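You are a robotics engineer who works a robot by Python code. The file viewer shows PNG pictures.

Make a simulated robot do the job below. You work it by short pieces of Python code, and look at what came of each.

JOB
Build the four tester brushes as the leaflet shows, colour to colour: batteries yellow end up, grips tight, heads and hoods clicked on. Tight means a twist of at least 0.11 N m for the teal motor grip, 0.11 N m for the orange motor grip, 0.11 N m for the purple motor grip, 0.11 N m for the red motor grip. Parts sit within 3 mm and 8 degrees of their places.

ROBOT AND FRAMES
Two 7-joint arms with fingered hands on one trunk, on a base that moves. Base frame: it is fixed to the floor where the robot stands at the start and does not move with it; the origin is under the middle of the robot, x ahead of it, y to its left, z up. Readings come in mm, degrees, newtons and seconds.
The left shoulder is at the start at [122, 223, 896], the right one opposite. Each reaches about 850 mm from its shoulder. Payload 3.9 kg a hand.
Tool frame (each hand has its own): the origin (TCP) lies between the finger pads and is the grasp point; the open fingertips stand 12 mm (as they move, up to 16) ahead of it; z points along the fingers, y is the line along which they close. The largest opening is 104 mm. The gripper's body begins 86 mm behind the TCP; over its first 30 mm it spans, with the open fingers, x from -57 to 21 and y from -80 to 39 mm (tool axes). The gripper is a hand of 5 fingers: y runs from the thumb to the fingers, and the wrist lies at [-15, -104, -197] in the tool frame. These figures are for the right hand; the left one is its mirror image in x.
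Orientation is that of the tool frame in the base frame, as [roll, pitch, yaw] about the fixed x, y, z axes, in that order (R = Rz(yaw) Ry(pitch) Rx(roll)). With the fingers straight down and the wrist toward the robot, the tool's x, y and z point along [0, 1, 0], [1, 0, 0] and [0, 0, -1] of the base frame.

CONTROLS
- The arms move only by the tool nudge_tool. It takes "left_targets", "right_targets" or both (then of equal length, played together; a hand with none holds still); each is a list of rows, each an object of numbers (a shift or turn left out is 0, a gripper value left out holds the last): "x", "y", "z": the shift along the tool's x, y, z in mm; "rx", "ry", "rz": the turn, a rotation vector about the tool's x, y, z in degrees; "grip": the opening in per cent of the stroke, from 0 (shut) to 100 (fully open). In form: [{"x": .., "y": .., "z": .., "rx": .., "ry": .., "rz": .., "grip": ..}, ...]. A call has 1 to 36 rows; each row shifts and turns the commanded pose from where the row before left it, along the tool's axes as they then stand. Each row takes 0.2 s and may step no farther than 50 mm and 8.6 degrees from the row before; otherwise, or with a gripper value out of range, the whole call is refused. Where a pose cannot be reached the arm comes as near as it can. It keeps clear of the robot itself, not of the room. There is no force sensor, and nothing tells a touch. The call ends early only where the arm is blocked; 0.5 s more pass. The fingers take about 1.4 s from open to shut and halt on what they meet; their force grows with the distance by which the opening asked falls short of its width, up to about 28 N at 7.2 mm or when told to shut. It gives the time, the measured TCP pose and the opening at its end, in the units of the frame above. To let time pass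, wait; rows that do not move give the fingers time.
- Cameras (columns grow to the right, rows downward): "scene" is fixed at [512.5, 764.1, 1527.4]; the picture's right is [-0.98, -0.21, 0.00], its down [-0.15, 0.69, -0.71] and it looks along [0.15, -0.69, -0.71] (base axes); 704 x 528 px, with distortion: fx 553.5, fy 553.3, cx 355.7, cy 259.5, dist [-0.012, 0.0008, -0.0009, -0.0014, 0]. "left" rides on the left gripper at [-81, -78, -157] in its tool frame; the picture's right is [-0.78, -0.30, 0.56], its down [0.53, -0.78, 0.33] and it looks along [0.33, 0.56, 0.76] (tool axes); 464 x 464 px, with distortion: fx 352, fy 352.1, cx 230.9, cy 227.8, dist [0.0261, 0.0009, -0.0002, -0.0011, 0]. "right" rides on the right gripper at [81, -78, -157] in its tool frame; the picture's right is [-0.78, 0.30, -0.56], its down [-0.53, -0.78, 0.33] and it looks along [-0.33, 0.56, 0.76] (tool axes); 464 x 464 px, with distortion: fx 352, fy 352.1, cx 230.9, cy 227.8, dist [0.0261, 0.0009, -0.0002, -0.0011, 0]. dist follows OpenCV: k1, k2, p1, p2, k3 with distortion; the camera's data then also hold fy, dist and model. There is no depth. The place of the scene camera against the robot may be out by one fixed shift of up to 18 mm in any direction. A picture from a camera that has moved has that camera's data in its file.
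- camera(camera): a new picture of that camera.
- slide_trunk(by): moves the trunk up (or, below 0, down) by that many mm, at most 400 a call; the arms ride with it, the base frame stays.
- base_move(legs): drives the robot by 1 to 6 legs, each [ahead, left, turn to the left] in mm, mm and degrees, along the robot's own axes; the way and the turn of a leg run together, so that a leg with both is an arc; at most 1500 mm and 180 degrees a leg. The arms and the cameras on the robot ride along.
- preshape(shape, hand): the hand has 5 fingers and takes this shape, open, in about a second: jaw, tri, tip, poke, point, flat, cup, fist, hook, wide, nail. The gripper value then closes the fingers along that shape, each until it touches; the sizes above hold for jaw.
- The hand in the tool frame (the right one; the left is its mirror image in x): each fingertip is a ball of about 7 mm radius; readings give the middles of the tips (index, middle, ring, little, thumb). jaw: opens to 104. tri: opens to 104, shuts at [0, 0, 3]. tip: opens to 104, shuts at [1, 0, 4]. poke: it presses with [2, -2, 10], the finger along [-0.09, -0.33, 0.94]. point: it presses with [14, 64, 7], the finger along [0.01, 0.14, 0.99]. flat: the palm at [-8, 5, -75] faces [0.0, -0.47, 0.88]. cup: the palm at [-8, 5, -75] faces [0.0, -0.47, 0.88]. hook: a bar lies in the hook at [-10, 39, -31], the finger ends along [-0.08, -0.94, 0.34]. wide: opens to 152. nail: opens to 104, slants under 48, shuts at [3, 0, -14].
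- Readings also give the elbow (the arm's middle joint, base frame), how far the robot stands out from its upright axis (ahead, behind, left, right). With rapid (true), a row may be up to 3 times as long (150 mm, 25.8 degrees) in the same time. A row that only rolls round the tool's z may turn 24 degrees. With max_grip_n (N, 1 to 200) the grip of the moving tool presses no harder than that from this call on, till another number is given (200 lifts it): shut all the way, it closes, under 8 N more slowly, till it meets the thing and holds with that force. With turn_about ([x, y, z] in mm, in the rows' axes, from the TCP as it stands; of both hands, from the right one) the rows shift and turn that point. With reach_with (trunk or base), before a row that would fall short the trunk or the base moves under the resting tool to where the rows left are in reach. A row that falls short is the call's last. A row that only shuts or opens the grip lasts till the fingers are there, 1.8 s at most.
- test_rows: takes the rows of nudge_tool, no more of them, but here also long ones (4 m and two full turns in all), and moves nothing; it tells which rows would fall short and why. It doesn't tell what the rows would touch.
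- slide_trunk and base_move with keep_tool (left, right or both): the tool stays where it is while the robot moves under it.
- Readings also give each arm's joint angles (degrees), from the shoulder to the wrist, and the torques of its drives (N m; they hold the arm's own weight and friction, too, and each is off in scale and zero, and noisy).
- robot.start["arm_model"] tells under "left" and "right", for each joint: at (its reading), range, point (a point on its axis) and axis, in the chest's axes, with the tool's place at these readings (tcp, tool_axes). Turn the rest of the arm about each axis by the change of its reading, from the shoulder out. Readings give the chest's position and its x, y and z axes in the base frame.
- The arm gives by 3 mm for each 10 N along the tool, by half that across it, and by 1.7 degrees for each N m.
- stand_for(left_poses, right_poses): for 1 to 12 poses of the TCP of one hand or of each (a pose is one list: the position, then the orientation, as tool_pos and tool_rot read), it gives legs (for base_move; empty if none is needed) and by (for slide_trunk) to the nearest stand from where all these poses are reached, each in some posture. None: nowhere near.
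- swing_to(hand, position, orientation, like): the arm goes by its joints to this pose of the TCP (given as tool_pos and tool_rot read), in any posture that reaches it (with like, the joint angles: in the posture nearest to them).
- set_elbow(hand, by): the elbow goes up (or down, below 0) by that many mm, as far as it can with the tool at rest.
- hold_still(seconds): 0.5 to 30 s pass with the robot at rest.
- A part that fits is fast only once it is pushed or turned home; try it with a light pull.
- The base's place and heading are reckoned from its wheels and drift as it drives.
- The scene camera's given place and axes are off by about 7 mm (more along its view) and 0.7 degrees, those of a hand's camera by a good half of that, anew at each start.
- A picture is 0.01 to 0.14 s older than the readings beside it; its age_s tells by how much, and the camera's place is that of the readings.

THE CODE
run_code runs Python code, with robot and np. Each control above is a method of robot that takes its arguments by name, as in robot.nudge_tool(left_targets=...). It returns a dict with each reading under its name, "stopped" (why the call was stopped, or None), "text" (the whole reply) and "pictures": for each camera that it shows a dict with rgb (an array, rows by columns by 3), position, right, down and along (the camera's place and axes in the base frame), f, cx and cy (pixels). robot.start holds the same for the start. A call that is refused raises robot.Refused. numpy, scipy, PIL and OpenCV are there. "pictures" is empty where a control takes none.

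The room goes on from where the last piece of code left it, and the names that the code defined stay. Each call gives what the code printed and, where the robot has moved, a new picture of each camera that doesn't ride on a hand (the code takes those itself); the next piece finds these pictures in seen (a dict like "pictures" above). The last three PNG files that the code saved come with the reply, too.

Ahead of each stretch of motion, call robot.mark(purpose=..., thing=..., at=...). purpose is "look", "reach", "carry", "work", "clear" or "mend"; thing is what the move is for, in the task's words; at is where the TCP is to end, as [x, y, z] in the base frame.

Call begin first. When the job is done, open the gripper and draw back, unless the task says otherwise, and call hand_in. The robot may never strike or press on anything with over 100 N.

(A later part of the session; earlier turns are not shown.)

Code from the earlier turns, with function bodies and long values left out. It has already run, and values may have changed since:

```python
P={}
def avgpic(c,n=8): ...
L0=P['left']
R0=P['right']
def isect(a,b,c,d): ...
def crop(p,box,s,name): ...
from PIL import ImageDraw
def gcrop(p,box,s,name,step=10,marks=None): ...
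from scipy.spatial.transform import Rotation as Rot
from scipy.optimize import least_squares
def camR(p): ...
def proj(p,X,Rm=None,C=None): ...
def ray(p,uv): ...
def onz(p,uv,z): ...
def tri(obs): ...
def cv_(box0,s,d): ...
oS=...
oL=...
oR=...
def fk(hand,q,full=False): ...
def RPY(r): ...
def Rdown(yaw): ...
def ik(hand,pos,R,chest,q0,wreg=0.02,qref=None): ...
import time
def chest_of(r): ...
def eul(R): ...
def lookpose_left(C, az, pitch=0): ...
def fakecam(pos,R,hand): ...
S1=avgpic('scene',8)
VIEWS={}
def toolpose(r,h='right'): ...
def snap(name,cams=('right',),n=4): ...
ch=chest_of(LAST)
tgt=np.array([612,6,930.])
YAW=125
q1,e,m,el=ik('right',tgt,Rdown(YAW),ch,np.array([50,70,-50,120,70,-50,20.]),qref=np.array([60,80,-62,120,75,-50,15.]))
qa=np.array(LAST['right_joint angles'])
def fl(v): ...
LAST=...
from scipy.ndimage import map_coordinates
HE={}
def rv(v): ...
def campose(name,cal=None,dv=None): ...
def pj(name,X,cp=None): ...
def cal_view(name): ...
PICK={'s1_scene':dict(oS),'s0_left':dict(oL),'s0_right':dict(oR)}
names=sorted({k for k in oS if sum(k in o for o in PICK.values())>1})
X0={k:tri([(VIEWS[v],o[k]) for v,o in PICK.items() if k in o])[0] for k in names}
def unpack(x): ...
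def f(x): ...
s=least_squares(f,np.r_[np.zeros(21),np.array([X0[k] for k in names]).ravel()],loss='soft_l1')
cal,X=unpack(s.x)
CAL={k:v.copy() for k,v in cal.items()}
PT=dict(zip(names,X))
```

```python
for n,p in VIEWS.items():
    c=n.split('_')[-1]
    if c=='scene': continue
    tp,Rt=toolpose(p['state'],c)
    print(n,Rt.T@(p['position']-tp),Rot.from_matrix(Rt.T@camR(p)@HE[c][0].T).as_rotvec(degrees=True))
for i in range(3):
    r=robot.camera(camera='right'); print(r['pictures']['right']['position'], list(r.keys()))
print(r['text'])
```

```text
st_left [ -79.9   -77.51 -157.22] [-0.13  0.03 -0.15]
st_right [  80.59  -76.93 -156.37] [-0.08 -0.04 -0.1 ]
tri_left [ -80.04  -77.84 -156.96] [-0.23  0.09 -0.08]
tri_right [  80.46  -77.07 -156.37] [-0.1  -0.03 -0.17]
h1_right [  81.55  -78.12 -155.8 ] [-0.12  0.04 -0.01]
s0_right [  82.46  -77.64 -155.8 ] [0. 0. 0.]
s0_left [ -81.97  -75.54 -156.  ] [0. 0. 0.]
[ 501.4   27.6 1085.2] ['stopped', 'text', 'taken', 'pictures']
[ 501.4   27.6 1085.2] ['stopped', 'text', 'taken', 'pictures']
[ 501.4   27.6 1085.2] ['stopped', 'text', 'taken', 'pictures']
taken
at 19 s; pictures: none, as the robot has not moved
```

```python
HE={'right':(None,np.array([81.,-78,-157])),'left':(None,np.array([-81.,-78,-157]))}
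for h in HE:
    Ms=[toolpose(p['state'],h)[1].T@camR(p) for n,p in VIEWS.items() if n.endswith(h)]
    HE[h]=(Rot.from_matrix(Ms).mean().as_matrix(),HE[h][1])
def view_tool(name,dv=None):
    p=VIEWS[name]; c=name.split('_')[-1]
    if '_T' not in p:
        h='right' if c=='scene' else c
        tp,Rt=toolpose(p['state'],h)
        if c!='scene':
            R2=camR(p)@HE[c][0].T; Rt=Rot.from_matrix([Rt,R2]).mean().as_matrix()
            tp=(tp+np.array(p['position'])-Rt@HE[c][1])/2
        p['_T']=(tp,Rt)
    tp,Rt=p['_T']
    if dv is None: dv=p.get('dv')
    if dv is not None: tp=tp+dv[:3]; Rt=rv(dv[3:])@Rt
    return tp,Rt
SR=camR(S1); SC=np.array(S1['position'],float)
def campose(name,cal=None,dv=None):
    cal=CAL if cal is None else cal
    c=name.split('_')[-1]; d=cal[c]
    if c=='scene': return rv(d[3:])@SR, SC+d[:3]
    tp,Rt=view_tool(name,dv)
    R=Rt@rv(d[3:])@HE[c][0]; C=tp+Rt@(HE[c][1]+d[:3])
    if name.startswith('s0'):
        o=cal['odo']; Ro=rv([0,0,o[2]]); R=Ro@R; C=Ro@C+np.array([o[0],o[1],0])
    return R,C
COL={'R':np.array([150,45,42.]),'P':np.array([90,55,135.]),'O':np.array([190,100,45.]),'T':np.array([35,120,112.]),'Y':np.array([180,155,50.]),'G':np.array([100,130,55.]),'g':np.array([30,80,40.])}
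def chroma(rgb): 
    rgb=np.asarray(rgb,float); return np.stack([(rgb[...,0]-rgb[...,1])/np.sqrt(2),(rgb[...,0]+rgb[...,1]-2*rgb[...,2])/np.sqrt(6)],-1)
WB={}
def fimg(name):
    p=VIEWS[name]
    if '_f' not in p:
        im=p['rgb'].astype(np.float32); c=chroma(im); g=im.mean(2)
        m=(np.linalg.norm(c,axis=2)<0.08*g)&(g>60)&(g<220)
        w=im[m].mean(0); p['_f']=im*(w.mean()/w).astype(np.float32)
    return p['_f']
def sample(name,uv):
    im=fimg(name); sh=uv.shape[:-1]; u=uv.reshape(-1,2)
    return np.stack([map_coordinates(im[...,k],[u[:,1],u[:,0]],order=1,mode='nearest') for k in range(3)],-1).reshape(*sh,3)
def find_edges(name,uv,nrm,col,w=3.0):
    """offset along outward normal at which colour col ends; col 'W' bright->dark, 'K' dark->bright, '*' any"""
    ts=np.arange(-w-2,w+2.01,0.25)
    pr=sample(name,uv[:,None,:]+ts[None,:,None]*nrm[:,None,:])
    H,Wd=VIEWS[name]['rgb'].shape[:2]
    if col in COL:
        c=chroma(COL[col]); c/=np.linalg.norm(c); ch_=chroma(pr); sc=ch_@c; oth=ch_@np.array([-c[1],c[0]])
    else:
        sc=pr.mean(2)*(-1 if col=='K' else 1)
    off=np.full(len(uv),np.nan); con=np.zeros(len(uv))
    g=np.zeros_like(sc); g[:,3:-3]=sc[:,:-6]-sc[:,6:]
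    if col=='*': g=np.zeros_like(sc); g[:,3:-3]=np.linalg.norm(pr[:,:-6]-pr[:,6:],axis=2)/np.sqrt(3)
    gw=g*np.exp(-(ts/(1.5*w))**2)[None]
    for i in range(len(uv)):
        if not(3<uv[i,0]<Wd-4 and 3<uv[i,1]<H-4): continue
        j=8+np.argmax(gw[i,8:-8])
        if j==8 or j==len(ts)-9 or g[i,j]<6: continue
        if col in COL:
            if sc[i,j-5]<12 or abs(oth[i,j-5])>0.45*sc[i,j-5]: continue
        gg=np.clip(g[i,j-4:j+5]-0.5*g[i,j],0,None); off[i]=(gg@ts[j-4:j+5])/gg.sum(); con[i]=g[i,j]
    return off,con
def cyl_samples(Cl,r,z0,z1,parts,ppm,r1=None):
    """Cl camera centre in the part frame. rows: theta, s (0 bottom..1 top), kind(0 arc,1 side), sign"""
    rho=np.hypot(Cl[0],Cl[1]); ph=np.arctan2(Cl[1],Cl[0]); al=np.arccos(min(r/rho,1)) if rho>r else 0
    out=[]
    def arc(a,b,s,sg):
        n=max(int((b-a)*r*ppm/1.3),0)
        for t in (np.arange(n)+.5)/max(n,1): out.append((a+(b-a)*t,s,0,sg))
    up=Cl[2]>z1; upb=Cl[2]>z0
    if 't' in parts:
        arc(ph+al,ph+2*np.pi-al,1,1) if up else arc(ph-al,ph+al,1,1)
    if 'n' in parts and up: arc(ph-al*.85,ph+al*.85,1,-1)   # near arc of top, side colour inside
    if 'N' in parts and up: arc(ph-al,ph+al,1,1)   # near arc of top, top colour inside
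    if 'b' in parts: arc(ph-al,ph+al,0,1)
    if 's' in parts and al>0:
        L=(z1-z0)*ppm*rho/np.hypot(rho,Cl[2]-z1); n=int(L/1.3)
        for t in (np.arange(n)+.5)/max(n,1):
            out.append((ph+al,t,1,1)); out.append((ph-al,t,1,1))
    return np.array(out).reshape(-1,4)
def cyl_pts(sm,r,z0,z1): return np.stack([r*np.cos(sm[:,0]),r*np.sin(sm[:,0]),z0+(z1-z0)*sm[:,1]],1)
def cyl_measure(name,pos,Ro,r,z0,z1,parts,col,w=3.0,cp=None,mask=None):
    cp=campose(name) if cp is None else cp
    Cl=Ro.T@(cp[1]-pos); depth=(pos+Ro[:,2]*(z0+z1)/2-cp[1])@cp[0][:,2]
    if depth<60: return None
    sm=cyl_samples(Cl,r,z0,z1,parts,VIEWS[name]['f']/depth)
    if len(sm)==0: return None
    Xl=cyl_pts(sm,r,z0,z1); uv=pj(name,pos+Xl@Ro.T,cp)
    tg=np.where(sm[:,2:3]==0,np.stack([-np.sin(sm[:,0]),np.cos(sm[:,0]),0*sm[:,0]],1),np.array([[0,0,1.]]))
    t=pj(name,pos+(Xl+.1*tg)@Ro.T,cp)-uv; n=np.stack([t[:,1],-t[:,0]],1); n/=np.linalg.norm(n,axis=1)[:,None]+1e-12
    cen=Xl.copy(); cen[:,:2]=0
    n*=np.sign(np.sum(n*(uv-pj(name,pos+cen@Ro.T,cp)),1)+1e-9)[:,None]*sm[:,3:4]
    off,con=find_edges(name,uv,n,col,w); ok=~np.isnan(off)
    if mask is not None:
        ui=np.clip(uv.round().astype(int),0,np.array(mask.shape[::-1])-1); ok&=~mask[ui[:,1],ui[:,0]]
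    if ok.sum()==0: return None
    return dict(sm=sm[ok],n=n[ok],e=(uv+n*np.nan_to_num(off)[:,None])[ok],con=con[ok],all=uv,frac=ok.mean())
# classes: r, z0, z1 relative to the reference point, parts
CLS=dict(cap=dict(r=15.3,z0=-3.,z1=0.,parts='tbs'),ring=dict(r=11.,z0=-5.,z1=0.,parts='tbs'),bat=dict(r=7.,z0=-11.,z1=0.,parts='tbs'),
         base=dict(r=16.,z0=-48.,z1=-8.,parts='bs'),grip=dict(r=16.,z0=-113.,z1=-58.,parts='bsn'),head=dict(r=7.,z0=-20.,z1=0.,parts='bsn'),bore=dict(r=8.5,z0=-1.,z1=0.,parts='tN'))
PT['nT']=onz(cal_view('s1_scene'),oS['nT'],PT['nO'][2])
OBJ={}
for c in 'RPOT':
    OBJ['cap'+c]=dict(cls='cap',col=c,pos=PT['h'+c].copy()); OBJ['ring'+c]=dict(cls='ring',col=c,pos=PT['r'+c].copy())
    OBJ['base'+c]=dict(cls='base',col=c,pos=PT['n'+c].copy()); OBJ['grip'+c]=dict(cls='grip',col=c,pos=PT['p'+c].copy())
    OBJ['head'+c]=dict(cls='head',col=c,pos=np.r_[PT['e'+c][:2]+[7,-1],787])
for i in '1234': OBJ['bat'+i]=dict(cls='bat',col='Y',pos=PT['b'+i].copy())
I3=np.eye(3)
def overlay(name,box,s,fn,objs=None,w=2.5,extra=()):
    im=gcrop(VIEWS[name],box,s,None,step=10 if s>3.5 else 20); d=ImageDraw.Draw(im)
    ms=list(extra)
    for k,o in OBJ.items():
        if objs is not None and k not in objs: continue
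        c=CLS[o['cls']]; ms.append(cyl_measure(name,o['pos'],I3,c['r'],c['z0'],c['z1'],c['parts'],o['col'],w))
    for m in ms:
        if m is None: continue
        for u in m['all']:
            x,y=(u-np.array(box[:2])+.5)*s; d.ellipse([x-1,y-1,x+1,y+1],fill=(0,255,255))
        for u in m['e']:
            x,y=(u-np.array(box[:2])+.5)*s; d.ellipse([x-.8,y-.8,x+.8,y+.8],fill=(255,0,255))
    if fn: im.save(fn)
    return im
overlay('s1_scene',(275,120,450,275),8,'a.png'); overlay('h1_right',(0,0,310,464),3.4,'b.png'); overlay('st_left',(230,20,464,350),4.5,'c.png')
```

```text
at 19 s; pictures: a.png, b.png, c.png
```

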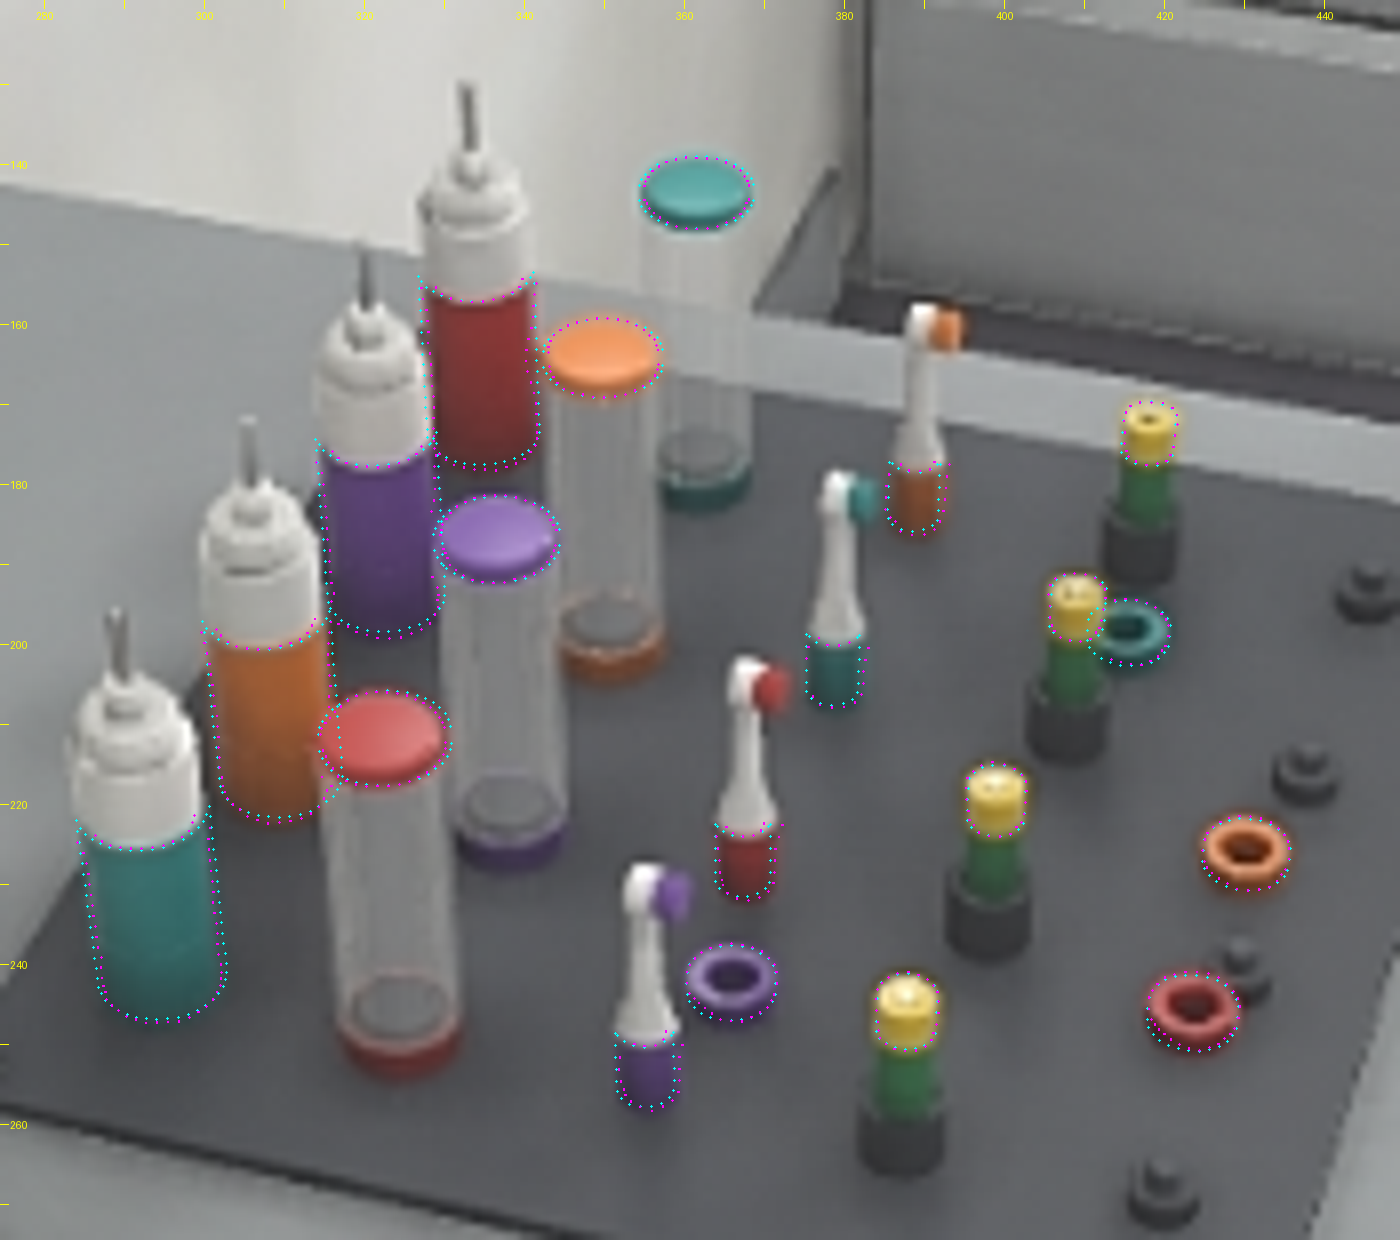

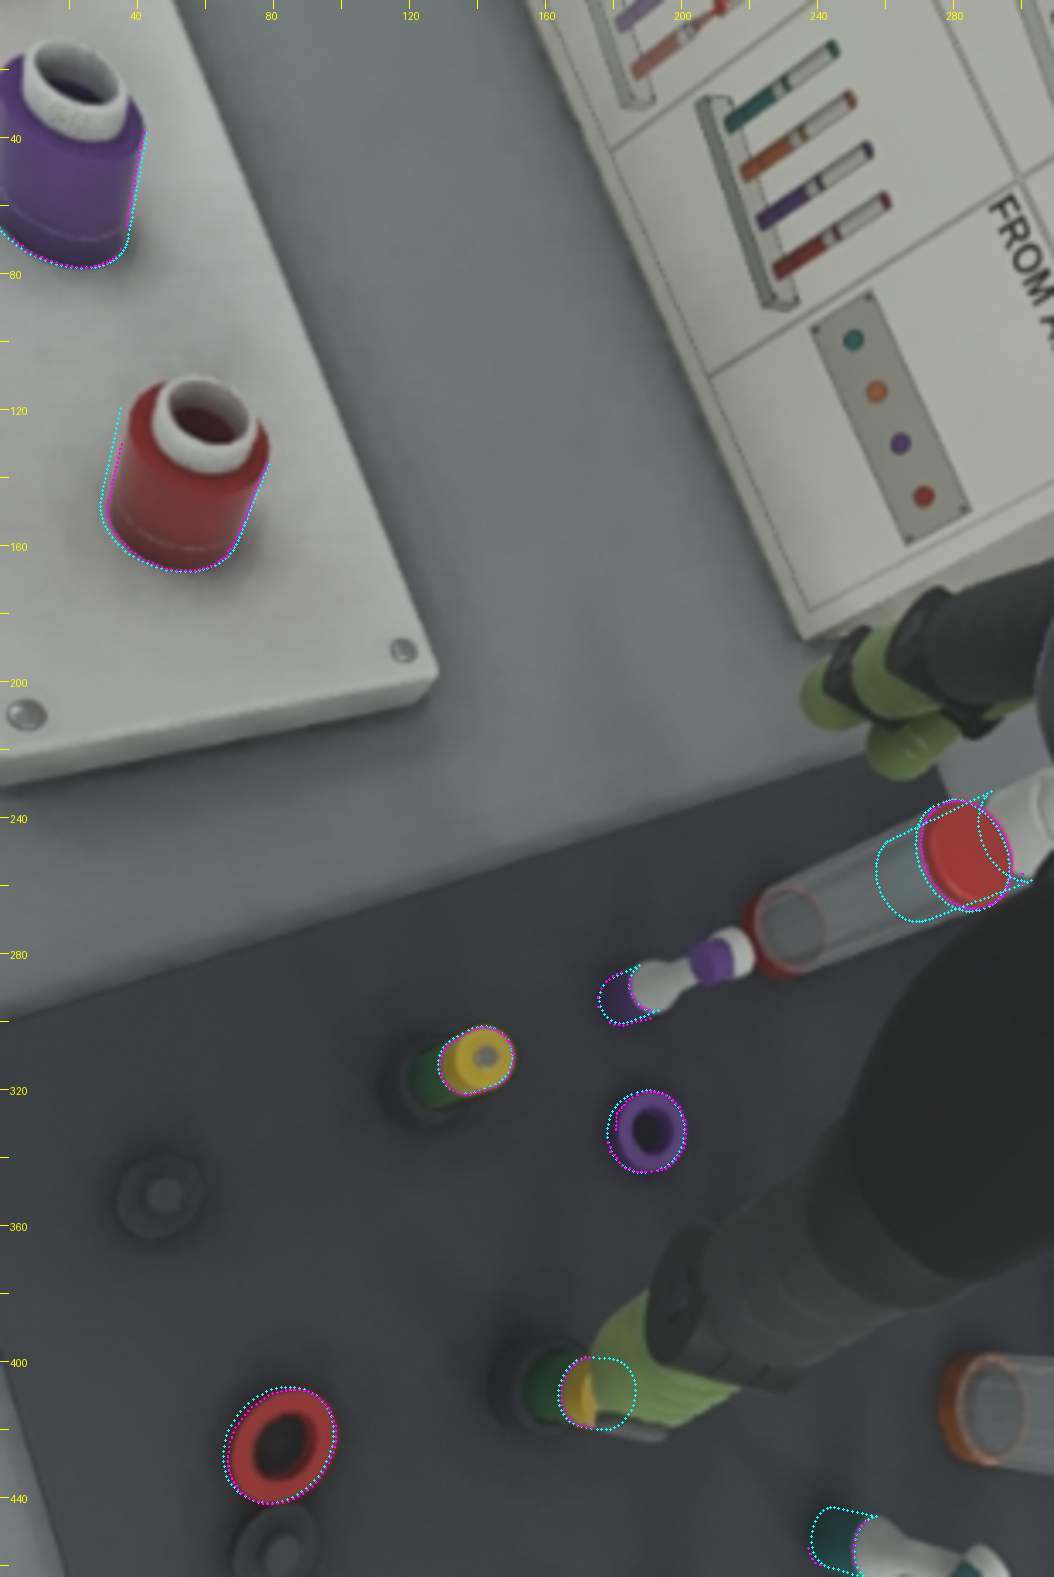

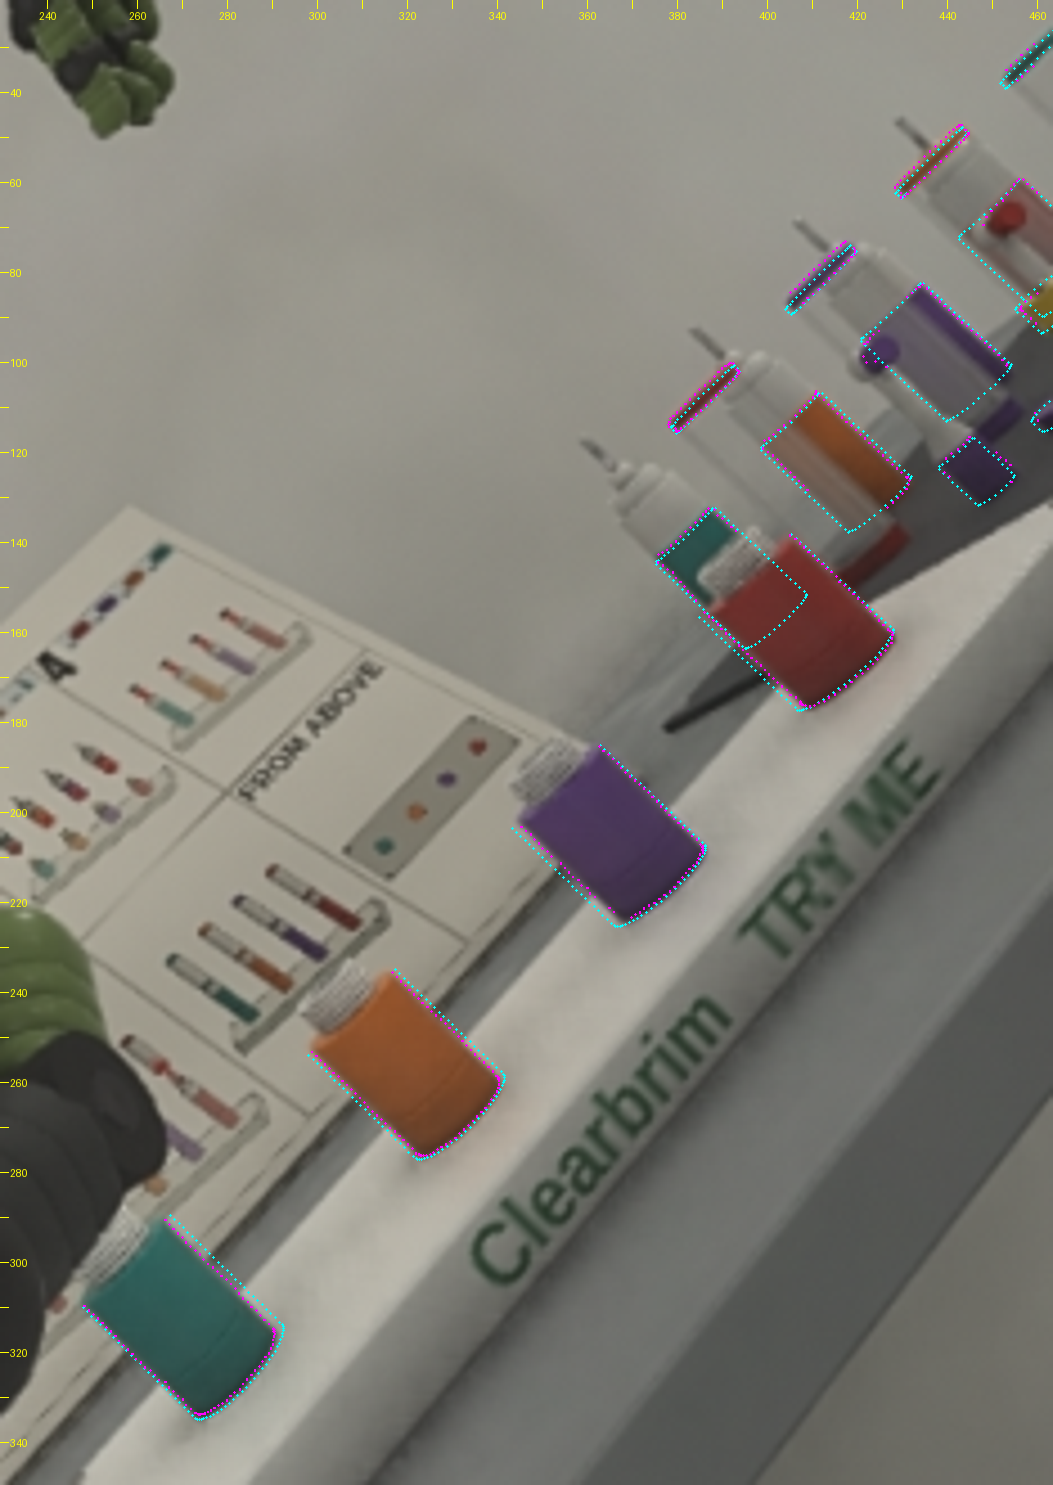

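```python
TIPR={0:7.,1:7.,4:8.}
def tip_measure(name,i,w=3.):
    tp,Rt=view_tool(name if name.endswith('right') else name); cp=campose(name)
    tl=np.array(VIEWS[name]['state']['right_fingertips'][i]); X=tp+Rt@tl
    d=X-cp[1]; d/=np.linalg.norm(d); a=Rt@np.array([0,-np.sign(tl[1])*0.15,1]); a=a-d*(a@d); a/=np.linalg.norm(a); b=np.cross(d,a)
    th=np.radians(np.linspace(-85,85,24 if name.endswith('right') else 10)); U=np.cos(th)[:,None]*a+np.sin(th)[:,None]*b
    uv=pj(name,X+TIPR[i]*U,cp); n=uv-pj(name,X,cp); n/=np.linalg.norm(n,axis=1)[:,None]
    off,con=find_edges(name,uv,n,'G',w); ok=~np.isnan(off)
    if ok.sum()<4: return None
    return dict(U=U[ok],n=n[ok],e=(uv+n*np.nan_to_num(off)[:,None])[ok],all=uv,tl=tl,i=i)
tm=[tip_measure('h1_right',i,5) for i in (0,1,4)]
overlay('h1_right',(160,180,300,440),6,'b.png',objs=[],extra=tm)
tm=[tip_measure('tri_scene',i,3) for i in (0,1,4)]
overlay('tri_scene',(300,130,420,180),10,'a.png',objs=[],extra=tm)
```

```text
at 19 s; pictures: b.png, a.png
```

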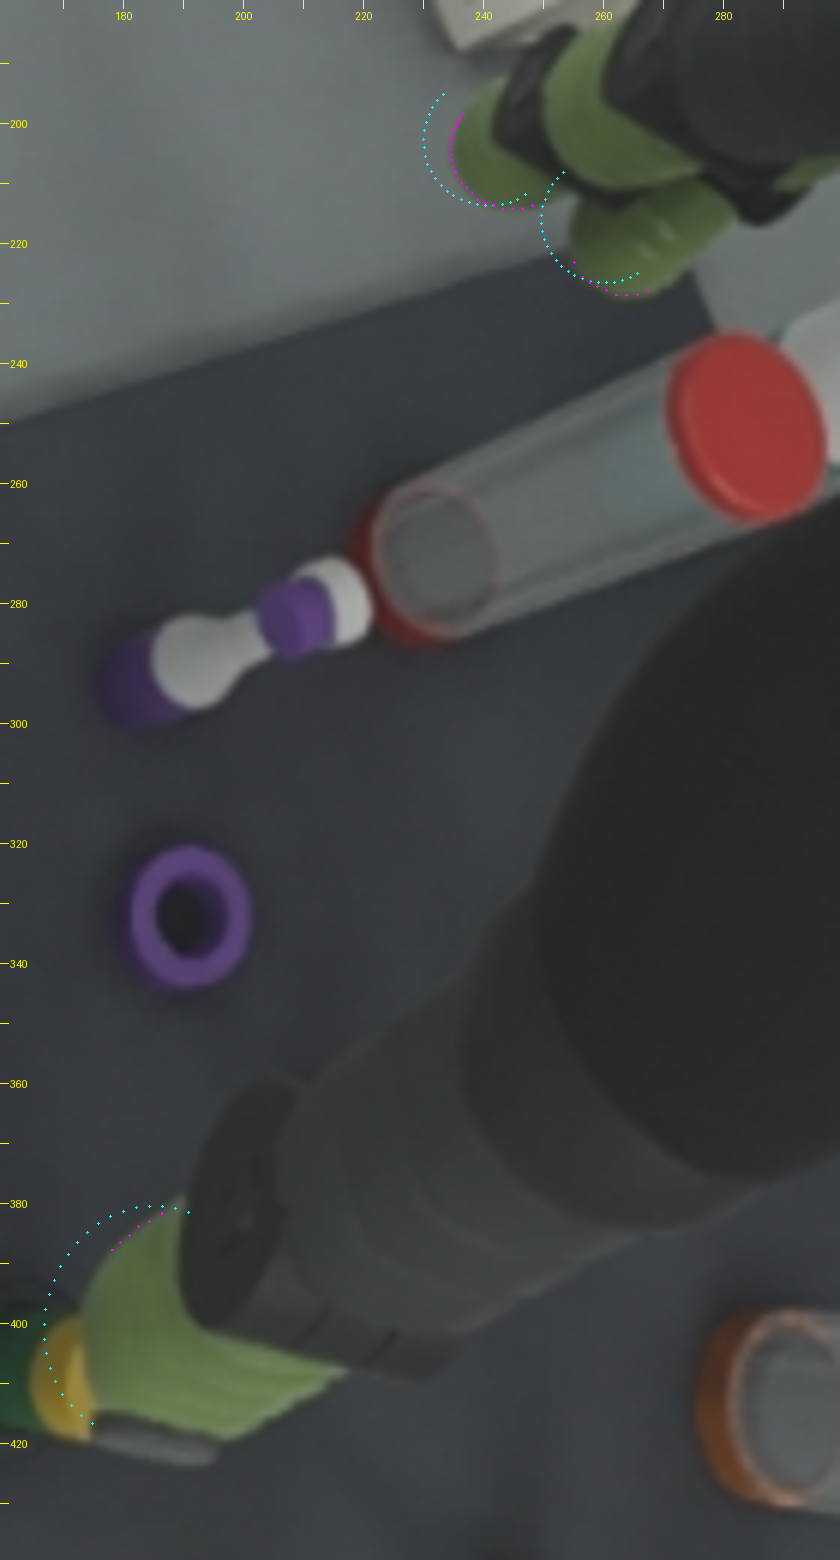

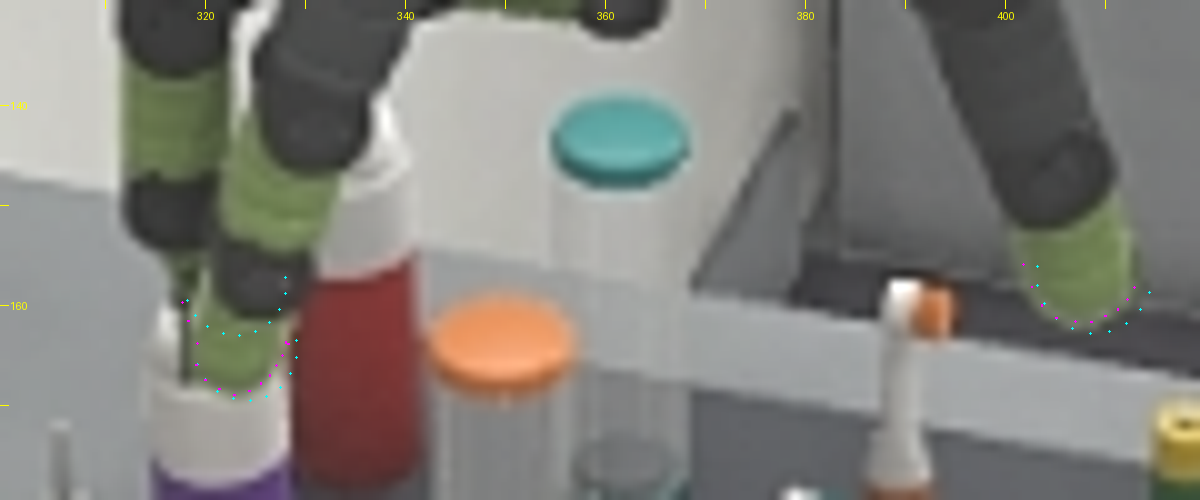

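```python
CLS['base'].update(r=15.,z1=-10.); CLS['grip'].update(r=15.)
BIAS=dict(scene=0.,right=0.,left=0.)
USE={'s1_scene':None,'s0_left':None,'s0_right':None,'tri_right':None,'h1_right':None,'st_left':['baseR','baseP','baseO','baseT','capR','capP','capO','headP']}
TIPV={'tri_right':(0,1,4),'h1_right':(0,1),'tri_scene':(0,4),'h1_scene':()}
SCREW=['ss1','ss2','ss4','ts1','ts2','pT','pO','pP','pR']
def BA(iters=2,w=2.5,wt=5.,verbose=True):
  global CAL
  for it in range(iters):
    M=[]
    for v,ks in USE.items():
        cp=campose(v)
        for k,o in OBJ.items():
            if ks is not None and k not in ks: continue
            c=CLS[o['cls']]; m=cyl_measure(v,o['pos'],I3,c['r'],c['z0'],c['z1'],c['parts'],o['col'],w,cp)
            if m is not None and m['frac']>0.35 and len(m['e'])>8: M.append((v,k,m))
    TM=[(v,tip_measure(v,i,wt if v.endswith('right') else 2.5)) for v,ii in TIPV.items() for i in ii]; TM=[t for t in TM if t[1] is not None]
    vs=sorted({v for v in list(USE)+list(TIPV) if v!='s1_scene' and (not v.endswith('scene') or len(TIPV.get(v,()))>0)})
    ok_=list(OBJ); cl=[c for c in CLS if any(o['cls']==c for o in OBJ.values())]
    x0=np.r_[CAL['scene'],CAL['right'],CAL['left'],CAL['odo'],[BIAS[c] for c in ('scene','right','left')],TIPR[0],TIPR[4],
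             np.concatenate([VIEWS[v].get('dv',np.zeros(6)) for v in vs]),np.concatenate([OBJ[k]['pos'] for k in ok_]),np.concatenate([[CLS[c]['r'],CLS[c]['z0']] for c in cl]),np.concatenate([PT[k] for k in SCREW])]
    def up(x):
        cal=dict(scene=x[0:6],right=x[6:12],left=x[12:18],odo=x[18:21]); b=dict(zip(('scene','right','left'),x[21:24])); tr={0:x[24],1:x[24],4:x[25]}; i=26
        dv=dict(zip(vs,x[i:i+6*len(vs)].reshape(-1,6))); i+=6*len(vs)
        ps=dict(zip(ok_,x[i:i+3*len(ok_)].reshape(-1,3))); i+=3*len(ok_)
        cs=dict(zip(cl,x[i:i+2*len(cl)].reshape(-1,2))); i+=2*len(cl)
        return cal,b,tr,dv,ps,cs,dict(zip(SCREW,x[i:].reshape(-1,3)))
    byv={}
    for v,k,m in M: byv.setdefault(v,[]).append((k,m))
    cat={v:(np.concatenate([m['e'] for k,m in L]),np.concatenate([m['n'] for k,m in L]),np.concatenate([np.full(len(m['e']),np.sqrt(min(1,14/len(m['e'])))) for k,m in L])) for v,L in byv.items()}
    def f(x,wts=None,raw=False):
        cal,b,tr,dv,ps,cs,sp=up(x); res=[]; ww=[]
        cps={v:campose(v,cal,dv.get(v)) for v in set(list(USE)+list(TIPV))}
        for v,L in byv.items():
            X=np.concatenate([ps[k]+cyl_pts(m['sm'],cs[OBJ[k]['cls']][0],cs[OBJ[k]['cls']][1],CLS[OBJ[k]['cls']]['z1']) for k,m in L])
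            e,n,wv=cat[v]; res.append(np.sum((e-pj(v,X,cps[v]))*n,1)-b[v.split('_')[-1]]); ww.append(wv/0.3)
        for v,m in TM:
            tp,Rt=view_tool(v,dv.get(v)); X=tp+Rt@m['tl']+tr[m['i']]*m['U']
            res.append(np.sum((m['e']-pj(v,X,cps[v]))*m['n'],1)); ww.append(np.full(len(X),np.sqrt(4/len(X))/0.8))
        for v,o in PICK.items():
            ks=[k for k in o if k in SCREW]
            res.append((pj(v,[sp[k] for k in ks],cps[v])-np.array([o[k] for k in ks])).ravel()); ww.append(np.array([[1/.3]*2 if k[0]!='p' else [1/.7]*2 for k in ks]).ravel())
        res=np.concatenate(res); ww=np.concatenate(ww)
        if raw: return res,ww
        pri=[cal['scene']/np.array([12,12,12,.5,.5,.5]),cal['right']/np.array([2.5]*3+[.3]*3),cal['left']/np.array([2.5]*3+[.3]*3),cal['odo']/np.array([5,5,1]),np.array(list(b.values()))/.2,[(tr[0]-7)/.5,(tr[4]-7.5)/.7]]
        for v in vs: pri.append(dv[v]/np.array([.5]*3+[.06]*3))
        for c in cl:
            zs=np.array([ps[k][2] for k in ok_ if OBJ[k]['cls']==c]); pri.append((zs-zs.mean())/0.15); pri.append((cs[c]-np.array([CLS[c]['r'],CLS[c]['z0']]))/3)
        return np.concatenate([res*ww*wts]+pri)
    x=x0
    for sc in ((1.5,.8,.5) if it==0 else (.6,.5)):
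        r_,_=f(x,raw=True); wts=1/np.sqrt(1+(r_/sc)**2)
        r0=f(x,wts); J=np.empty((len(r0),len(x)))
        for j in range(len(x)):
            xx=x.copy(); xx[j]+=1e-3; J[:,j]=(f(xx,wts)-r0)/1e-3
        x=x-np.linalg.solve(J.T@J+1e-6*np.eye(len(x)),J.T@r0)
    cal,b,tr,dv,ps,cs,sp=up(x); CAL={k:v.copy() for k,v in cal.items()}; BIAS.update(b); TIPR.update(tr)
    for v in vs: VIEWS[v]['dv']=dv[v].copy()
    for k in ok_: OBJ[k]['pos']=ps[k].copy()
    for c in cl: CLS[c].update(r=cs[c][0],z0=cs[c][1])
    PT.update({k:v.copy() for k,v in sp.items()}); wt=3.
  sd=np.sqrt(np.diag(np.linalg.inv(J.T@J)))
  if verbose:
    print('median res',np.median(abs(f(x,raw=True)[0]))); print(CAL,'sd',sd[:12],BIAS,TIPR)
    for v in vs: print(v,dv[v])
    for c in cl: print(c,{k:round(float(CLS[c][k]),2) for k in ('r','z0','z1')},{k:OBJ[k]['pos'] for k in ok_ if OBJ[k]['cls']==c})
    print({k:PT[k] for k in SCREW})
t0=time.time(); BA(3); print(time.time()-t0)
```

```text
median res 0.12692630201163535
{'scene': array([-11.01,  -3.15, -11.36,  -0.13,  -0.81,  -0.4 ]), 'right': array([ 0.72, -4.87, -4.24,  0.18,  0.49, -0.08]), 'left': array([ 1.43,  2.29,  3.62,  0.32,  0.08, -0.14]), 'odo': array([ 1.6 ,  3.91, -0.07])} sd [1.32 1.26 1.51 0.06 0.08 0.09 0.47 0.41 0.7  0.08 0.06 0.09] {'scene': np.float64(0.10743358666687894), 'right': np.float64(0.20737902774155056), 'left': np.float64(0.16720285487865305)} {0: np.float64(6.883023159400391), 1: np.float64(6.883023159400391), 4: np.float64(7.449710614075324)}
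h1_right [ 0.42 -0.01  0.43  0.02  0.   -0.06]
s0_left [ 0.21  0.04 -0.41  0.    0.01 -0.01]
s0_right [-0.2   0.   -0.15 -0.03  0.03  0.03]
st_left [-0.21  0.19  0.07 -0.01  0.01  0.01]
tri_right [-0.37 -0.14 -0.05  0.04 -0.    0.04]
tri_scene [ 0.18 -0.06  0.13  0.   -0.   -0.  ]
cap {'r': 14.15, 'z0': -4.14, 'z1': 0.0} {'capR': array([734.16,   0.37, 862.64]), 'capP': array([725.25, -78.95, 862.74]), 'capO': array([ 716.56, -158.39,  862.73]), 'capT': array([ 707.91, -237.98,  862.65])}
ring {'r': 10.53, 'z0': -3.6, 'z1': 0.0} {'ringR': array([544.21, -40.48, 774.12]), 'ringP': array([657.28, -28.75, 774.17]), 'ringO': array([ 537.93, -100.98,  774.09]), 'ringT': array([ 579.54, -184.34,  774.18])}
bat {'r': 6.76, 'z0': -10.68, 'z1': 0.0} {'bat1': array([607.16,  14.35, 814.89]), 'bat2': array([598.28, -64.93, 814.93]), 'bat3': array([ 589.67, -144.48,  814.93]), 'bat4': array([ 580.82, -223.99,  814.87])}
base {'r': 14.19, 'z0': -47.73, 'z1': -10.0} {'baseR': array([610.76, 174.8 , 831.6 ]), 'baseP': array([620.88, 264.18, 831.78]), 'baseO': array([630.63, 353.85, 831.54]), 'baseT': array([640.2 , 443.46, 831.75])}
grip {'r': 14.45, 'z0': -114.55, 'z1': -58.0} {'gripR': array([ 771.5 , -244.88,  880.61]), 'gripP': array([ 780.3 , -165.41,  880.6 ]), 'gripO': array([789.27, -86.1 , 880.59]), 'gripT': array([797.8 ,  -6.74, 880.61])}
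head {'r': 7.08, 'z0': -20.03, 'z1': 0.0} {'headR': array([661.64, -72.14, 787.23]), 'headP': array([670.41,   7.44, 787.18]), 'headO': array([ 644.27, -231.16,  787.18]), 'headT': array([ 652.97, -151.68,  787.19])}
{'ss1': array([651.32, 124.24, 784.14]), 'ss2': array([560.19, 134.1 , 784.21]), 'ss4': array([599.91, 493.79, 782.83]), 'ts1': array([832.5 ,  31.23, 765.87]), 'ts2': array([522.33,  64.65, 765.9 ]), 'pT': array([797.85,  -6.73, 879.94]), 'pO': array([788.61, -85.92, 880.81]), 'pP': array([ 780.64, -165.93,  881.31]), 'pR': array([ 772.57, -246.16,  880.46])}
2.791745901107788
at 19 s; pictures: none, as the robot has not moved
```

```python
from scipy.spatial.transform import Slerp
CMD=dict(p=tgt.copy(),R=Rdown(YAW),g=100.)
def asR(r): return Rdown(r) if np.isscalar(r) else np.array(r)
def plan(wps,vmax=45.,acc=14.,blend=30.,vend=4.,vstart=6.,rmax=8.):
    """wps: (pos,R or yaw or None,grip or None). Returns poses along a blended path."""
    Ps=[CMD['p']];Rs=[CMD['R']];Gs=[CMD['g']]
    for w in wps:
        Ps.append(np.array(w[0],float)); Rs.append(asR(w[1]) if len(w)>1 and w[1] is not None else Rs[-1]); Gs.append(w[2] if len(w)>2 and w[2] is not None else Gs[-1])
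    n=len(Ps)-1; Ls=[np.linalg.norm(Ps[i+1]-Ps[i]) for i in range(n)]
    u=np.linspace(0,n,400*n+1); lin=lambda uu:np.stack([np.interp(uu,np.arange(n+1),np.array(Ps)[:,k]) for k in range(3)],-1)
    X=lin(u); bl=[blend]*(n-1) if np.isscalar(blend) else blend
    for i in range(1,n):
        if Ls[i-1]<1e-6 or Ls[i]<1e-6 or bl[i-1]<=0: continue
        a=min(bl[i-1]/Ls[i-1],.5 if i>1 else .9); b=min(bl[i-1]/Ls[i],.5 if i<n-1 else .9)
        m=(u>=i-a)&(u<=i+b); t=np.where(u[m]<i,(u[m]-(i-a))/a/2,.5+(u[m]-i)/b/2)[:,None]
        X[m]=(1-t)**2*lin(np.array(i-a))+2*t*(1-t)*Ps[i]+t*t*lin(np.array(i+b))
    sl=Slerp(np.arange(n+1),Rot.from_matrix(Rs)); RR=sl(u)
    dp=np.linalg.norm(np.diff(X,axis=0),axis=1); da=np.degrees((RR[:-1].inv()*RR[1:]).magnitude())
    s=np.r_[0,np.cumsum(np.maximum(dp,da*vmax/rmax)+1e-9)]; S=s[-1]
    ss=np.linspace(0,S,2000); v=np.minimum(vmax,np.minimum(np.sqrt(vstart**2+2*acc*ss),np.sqrt(vend**2+2*acc*(S-ss))))
    T=np.r_[0,np.cumsum(np.diff(ss)/((v[1:]+v[:-1])/2))]; N=max(1,int(np.ceil(T[-1])))
    uu=np.interp(np.interp(np.arange(1,N+1)/N*T[-1],T,ss),s,u); uu[-1]=n
    return [(np.array([np.interp(a,u,X[:,k]) for k in range(3)]),sl(a).as_matrix(),float(np.interp(a,np.arange(n+1),Gs))) for a in uu]
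def torows(poses):
    rows=[];p,R,g=CMD['p'],CMD['R'],CMD['g']
    for p1,R1,g1 in poses:
        d=R.T@(p1-p); w=Rot.from_matrix(R.T@R1).as_rotvec(degrees=True)
        row=dict(x=float(d[0]),y=float(d[1]),z=float(d[2]),rx=float(w[0]),ry=float(w[1]),rz=float(w[2]))
        if abs(g1-g)>1e-6: row['grip']=float(g1)
        rows.append(row); p,R,g=p1,R1,g1
    return rows
def status(r):
    tp,Rt=toolpose(r)
    print('t',r['clock'],'pos',tp,'err',tp-CMD['p'],'rot err',Rot.from_matrix(Rt@CMD['R'].T).as_rotvec(degrees=True),'open',r['right_opening'],'stopped',r['stopped'])
def run(poses,quiet=False,**kw):
    global LAST
    for i in range(0,len(poses),36):
        part=poses[i:i+36]; r=robot.nudge_tool(right_targets=torows(part),**kw); LAST=r
        CMD.update(p=part[-1][0].copy(),R=part[-1][1].copy(),g=part[-1][2])
        if not quiet: status(r)
        if r['stopped'] or np.linalg.norm(np.array(r['right_tool_pos'])-CMD['p'])>12:
            print(r['text']); raise RuntimeError('move stopped or fell short')
    return r
def go(wps,force=None,quiet=False,**kw):
    return run(plan(wps,**kw),quiet=quiet,**({'max_grip_n':force} if force else {}))
def grip(g,force=None):
    global LAST
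    r=robot.nudge_tool(right_targets=[{'grip':float(g)}],**({'max_grip_n':force} if force else {})); LAST=r; CMD['g']=float(g); status(r); print(' tips',r['right_fingertips']); return r
def tcp_for(X,R,off): return np.array(X,float)-asR(R)@np.array(off,float)
def mark(pur,thing,at): robot.mark(purpose=pur,thing=thing,at=fl(np.round(at,1)))
GB=np.array([-0.2,1.2,-3.0])   # battery top in the tool frame
g1=tcp_for(OBJ['bat1']['pos'],YAW,GB); print(g1)
mark('reach','battery',g1)
go([(g1+[0,0,45],YAW,30),(g1,YAW,30)],vmax=18,acc=6,blend=15)
print(LAST['right_fingertips'],LAST['right_joint angles'])
snap('b1g',('right','scene'))
overlay('b1g_right',(130,180,330,380),5,'b.png',objs=['bat1']); gcrop(VIEWS['b1g_scene'],(320,170,450,290),8,'a.png')
```

```text
[606.06  13.82 811.89]
t 21.3 pos [606.8  15.  811.8] err [ 0.74  1.18 -0.09] rot err [ 0.  -0.   0.1] open 30.0 stopped None
[[9.2, 23.0, 3.6], [-9.3, 22.3, 4.6], [-25.1, -7.2, -55.9], [-35.7, -8.5, -62.1], [-0.1, -23.8, 2.2]] [54.3, 84.0, -78.3, 118.8, 54.4, -34.4, 29.4]
at 21 s; pictures: scene, b.png, a.png
```

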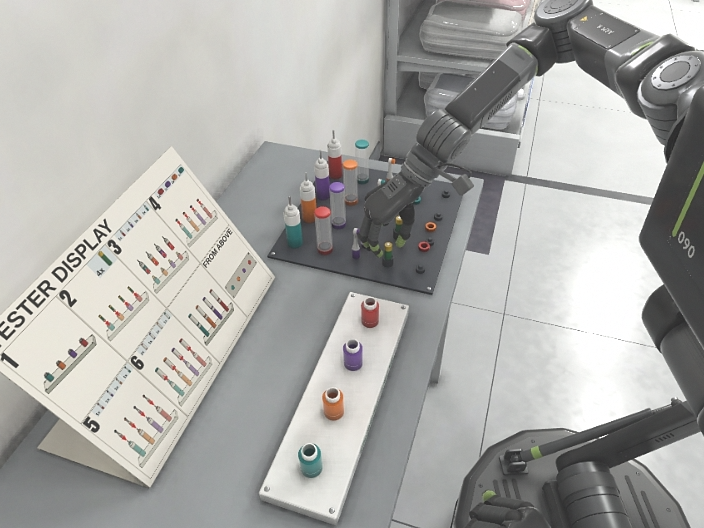

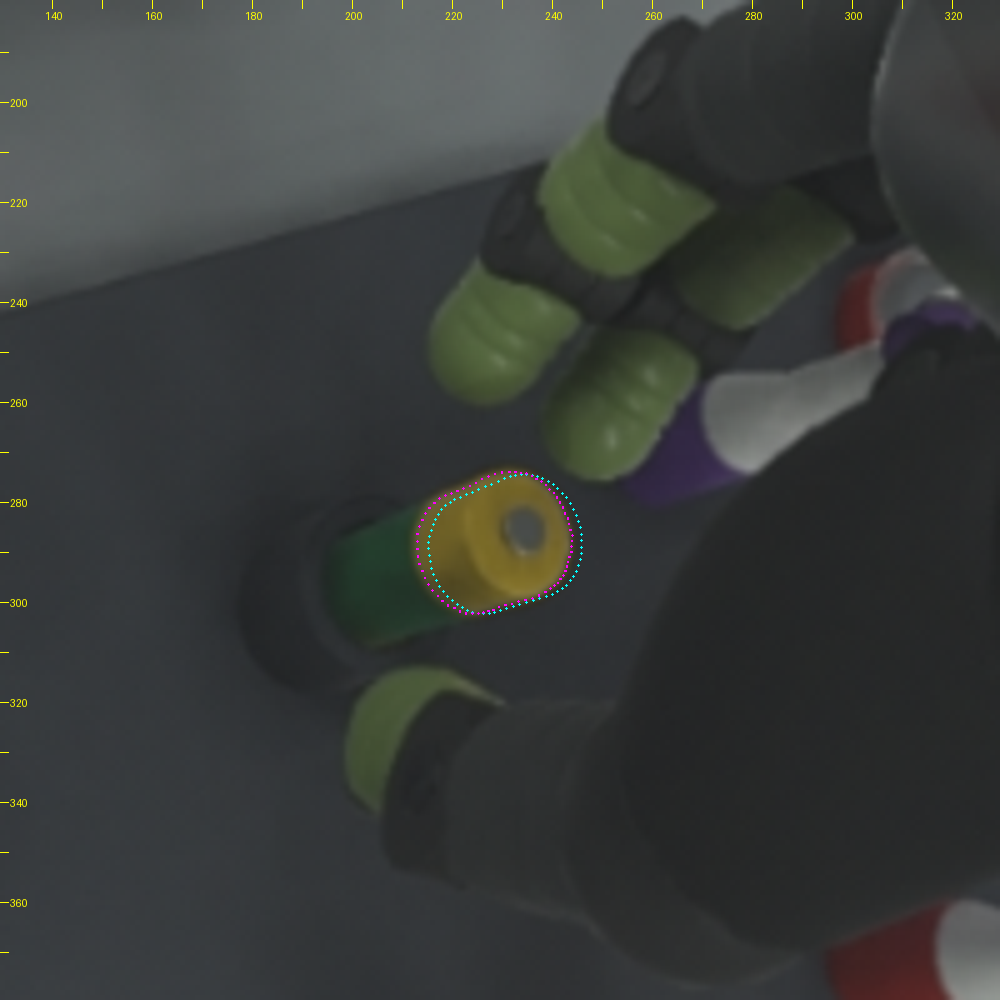

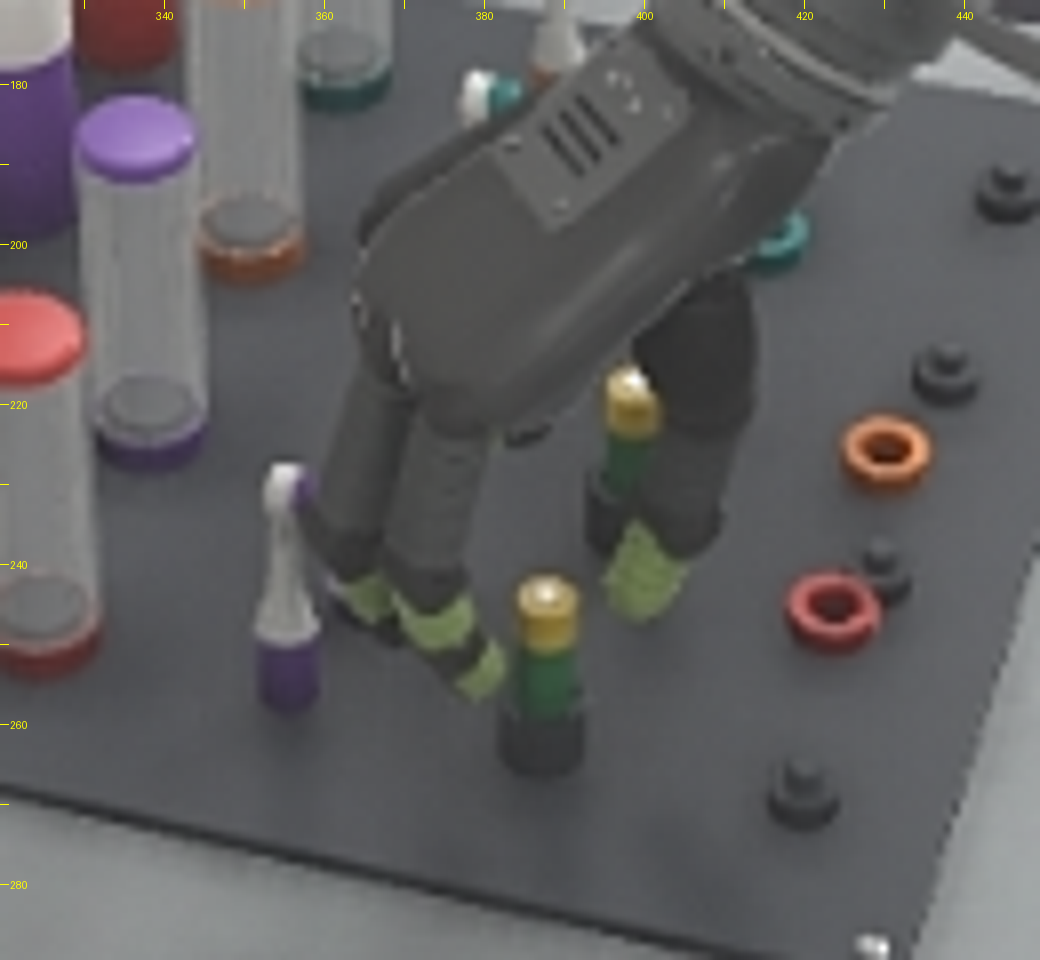

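```python
USE['b1g_right']=None; TIPV['b1g_right']=(0,1); TIPV['b1g_scene']=(0,4)
BA(3,w=3.5)
tp,Rt=view_tool('b1g_right'); print(tp-CMD['p'],Rt.T@(OBJ['bat1']['pos']-tp))
overlay('b1g_right',(0,0,464,464),2.5,'b.png',extra=[tip_measure('b1g_right',i) for i in (0,1)])
```

```text
median res 0.13159849968082
{'scene': array([-11.38,  -1.9 , -10.21,  -0.11,  -0.81,  -0.4 ]), 'right': array([ 0.75, -4.94, -4.98,  0.19,  0.53, -0.07]), 'left': array([ 2.01,  2.03,  2.77,  0.35,  0.08, -0.13]), 'odo': array([ 1.43,  3.81, -0.08])} sd [1.29 1.14 1.44 0.06 0.08 0.09 0.42 0.38 0.62 0.07 0.06 0.09] {'scene': np.float64(0.06708542674313128), 'right': np.float64(0.1543241483374737), 'left': np.float64(0.10183059911446943)} {0: np.float64(6.7254643927396565), 1: np.float64(6.7254643927396565), 4: np.float64(7.385249506653197)}
b1g_right [ 0.27 -0.44  0.63  0.01  0.02 -0.04]
b1g_scene [ 0.03 -0.06  0.07  0.   -0.   -0.  ]
h1_right [ 0.32  0.17  0.1   0.02 -0.01 -0.05]
s0_left [ 0.31  0.12 -0.52  0.01  0.01 -0.01]
s0_right [-0.29 -0.08 -0.32 -0.04  0.04  0.04]
st_left [-0.39  0.25  0.07 -0.02  0.01  0.01]
tri_right [-0.39  0.06 -0.07  0.05 -0.01  0.05]
tri_scene [ 0.16 -0.02  0.07  0.   -0.   -0.  ]
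cap {'r': 14.21, 'z0': -4.26, 'z1': 0.0} {'capR': array([734.17,   0.59, 862.64]), 'capP': array([725.2 , -78.84, 862.72]), 'capO': array([ 716.5 , -158.37,  862.68]), 'capT': array([ 707.57, -238.22,  862.7 ])}
ring {'r': 10.61, 'z0': -2.98, 'z1': 0.0} {'ringR': array([543.99, -40.35, 773.75]), 'ringP': array([657.2 , -28.54, 773.8 ]), 'ringO': array([ 537.6 , -100.89,  773.72]), 'ringT': array([ 579.21, -184.27,  773.8 ])}
bat {'r': 6.9, 'z0': -10.52, 'z1': 0.0} {'bat1': array([607.  ,  14.66, 814.46]), 'bat2': array([598.14, -64.78, 814.48]), 'bat3': array([ 589.47, -144.44,  814.5 ]), 'bat4': array([ 580.63, -224.11,  814.45])}
base {'r': 14.38, 'z0': -47.75, 'z1': -10.0} {'baseR': array([610.62, 175.32, 831.65]), 'baseP': array([620.66, 264.94, 831.82]), 'baseO': array([630.51, 354.63, 831.58]), 'baseT': array([640.08, 444.35, 831.81])}
grip {'r': 14.54, 'z0': -114.9, 'z1': -58.0} {'gripR': array([ 771.58, -245.02,  880.52]), 'gripP': array([ 780.4 , -165.44,  880.51]), 'gripO': array([789.42, -86.04, 880.5 ]), 'gripT': array([798.  ,  -6.53, 880.53])}
head {'r': 7.15, 'z0': -20.78, 'z1': 0.0} {'headR': array([661.57, -71.99, 787.33]), 'headP': array([670.37,   7.67, 787.33]), 'headO': array([ 644.08, -231.25,  787.29]), 'headT': array([ 652.89, -151.65,  787.32])}
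{'ss1': array([651.22, 124.71, 783.98]), 'ss2': array([559.94, 134.59, 784.08]), 'ss4': array([599.69, 494.81, 782.97]), 'ts1': array([832.67,  31.51, 765.58]), 'ts2': array([522.01,  65.07, 765.77]), 'pT': array([798.02,  -6.5 , 879.89]), 'pO': array([788.75, -85.87, 880.68]), 'pP': array([ 780.76, -165.98,  881.12]), 'pR': array([ 772.65, -246.31,  880.25])}
[ 0.85  0.58 -0.31] [ 0.16  0.23 -2.88]
at 21 s; pictures: b.png
```

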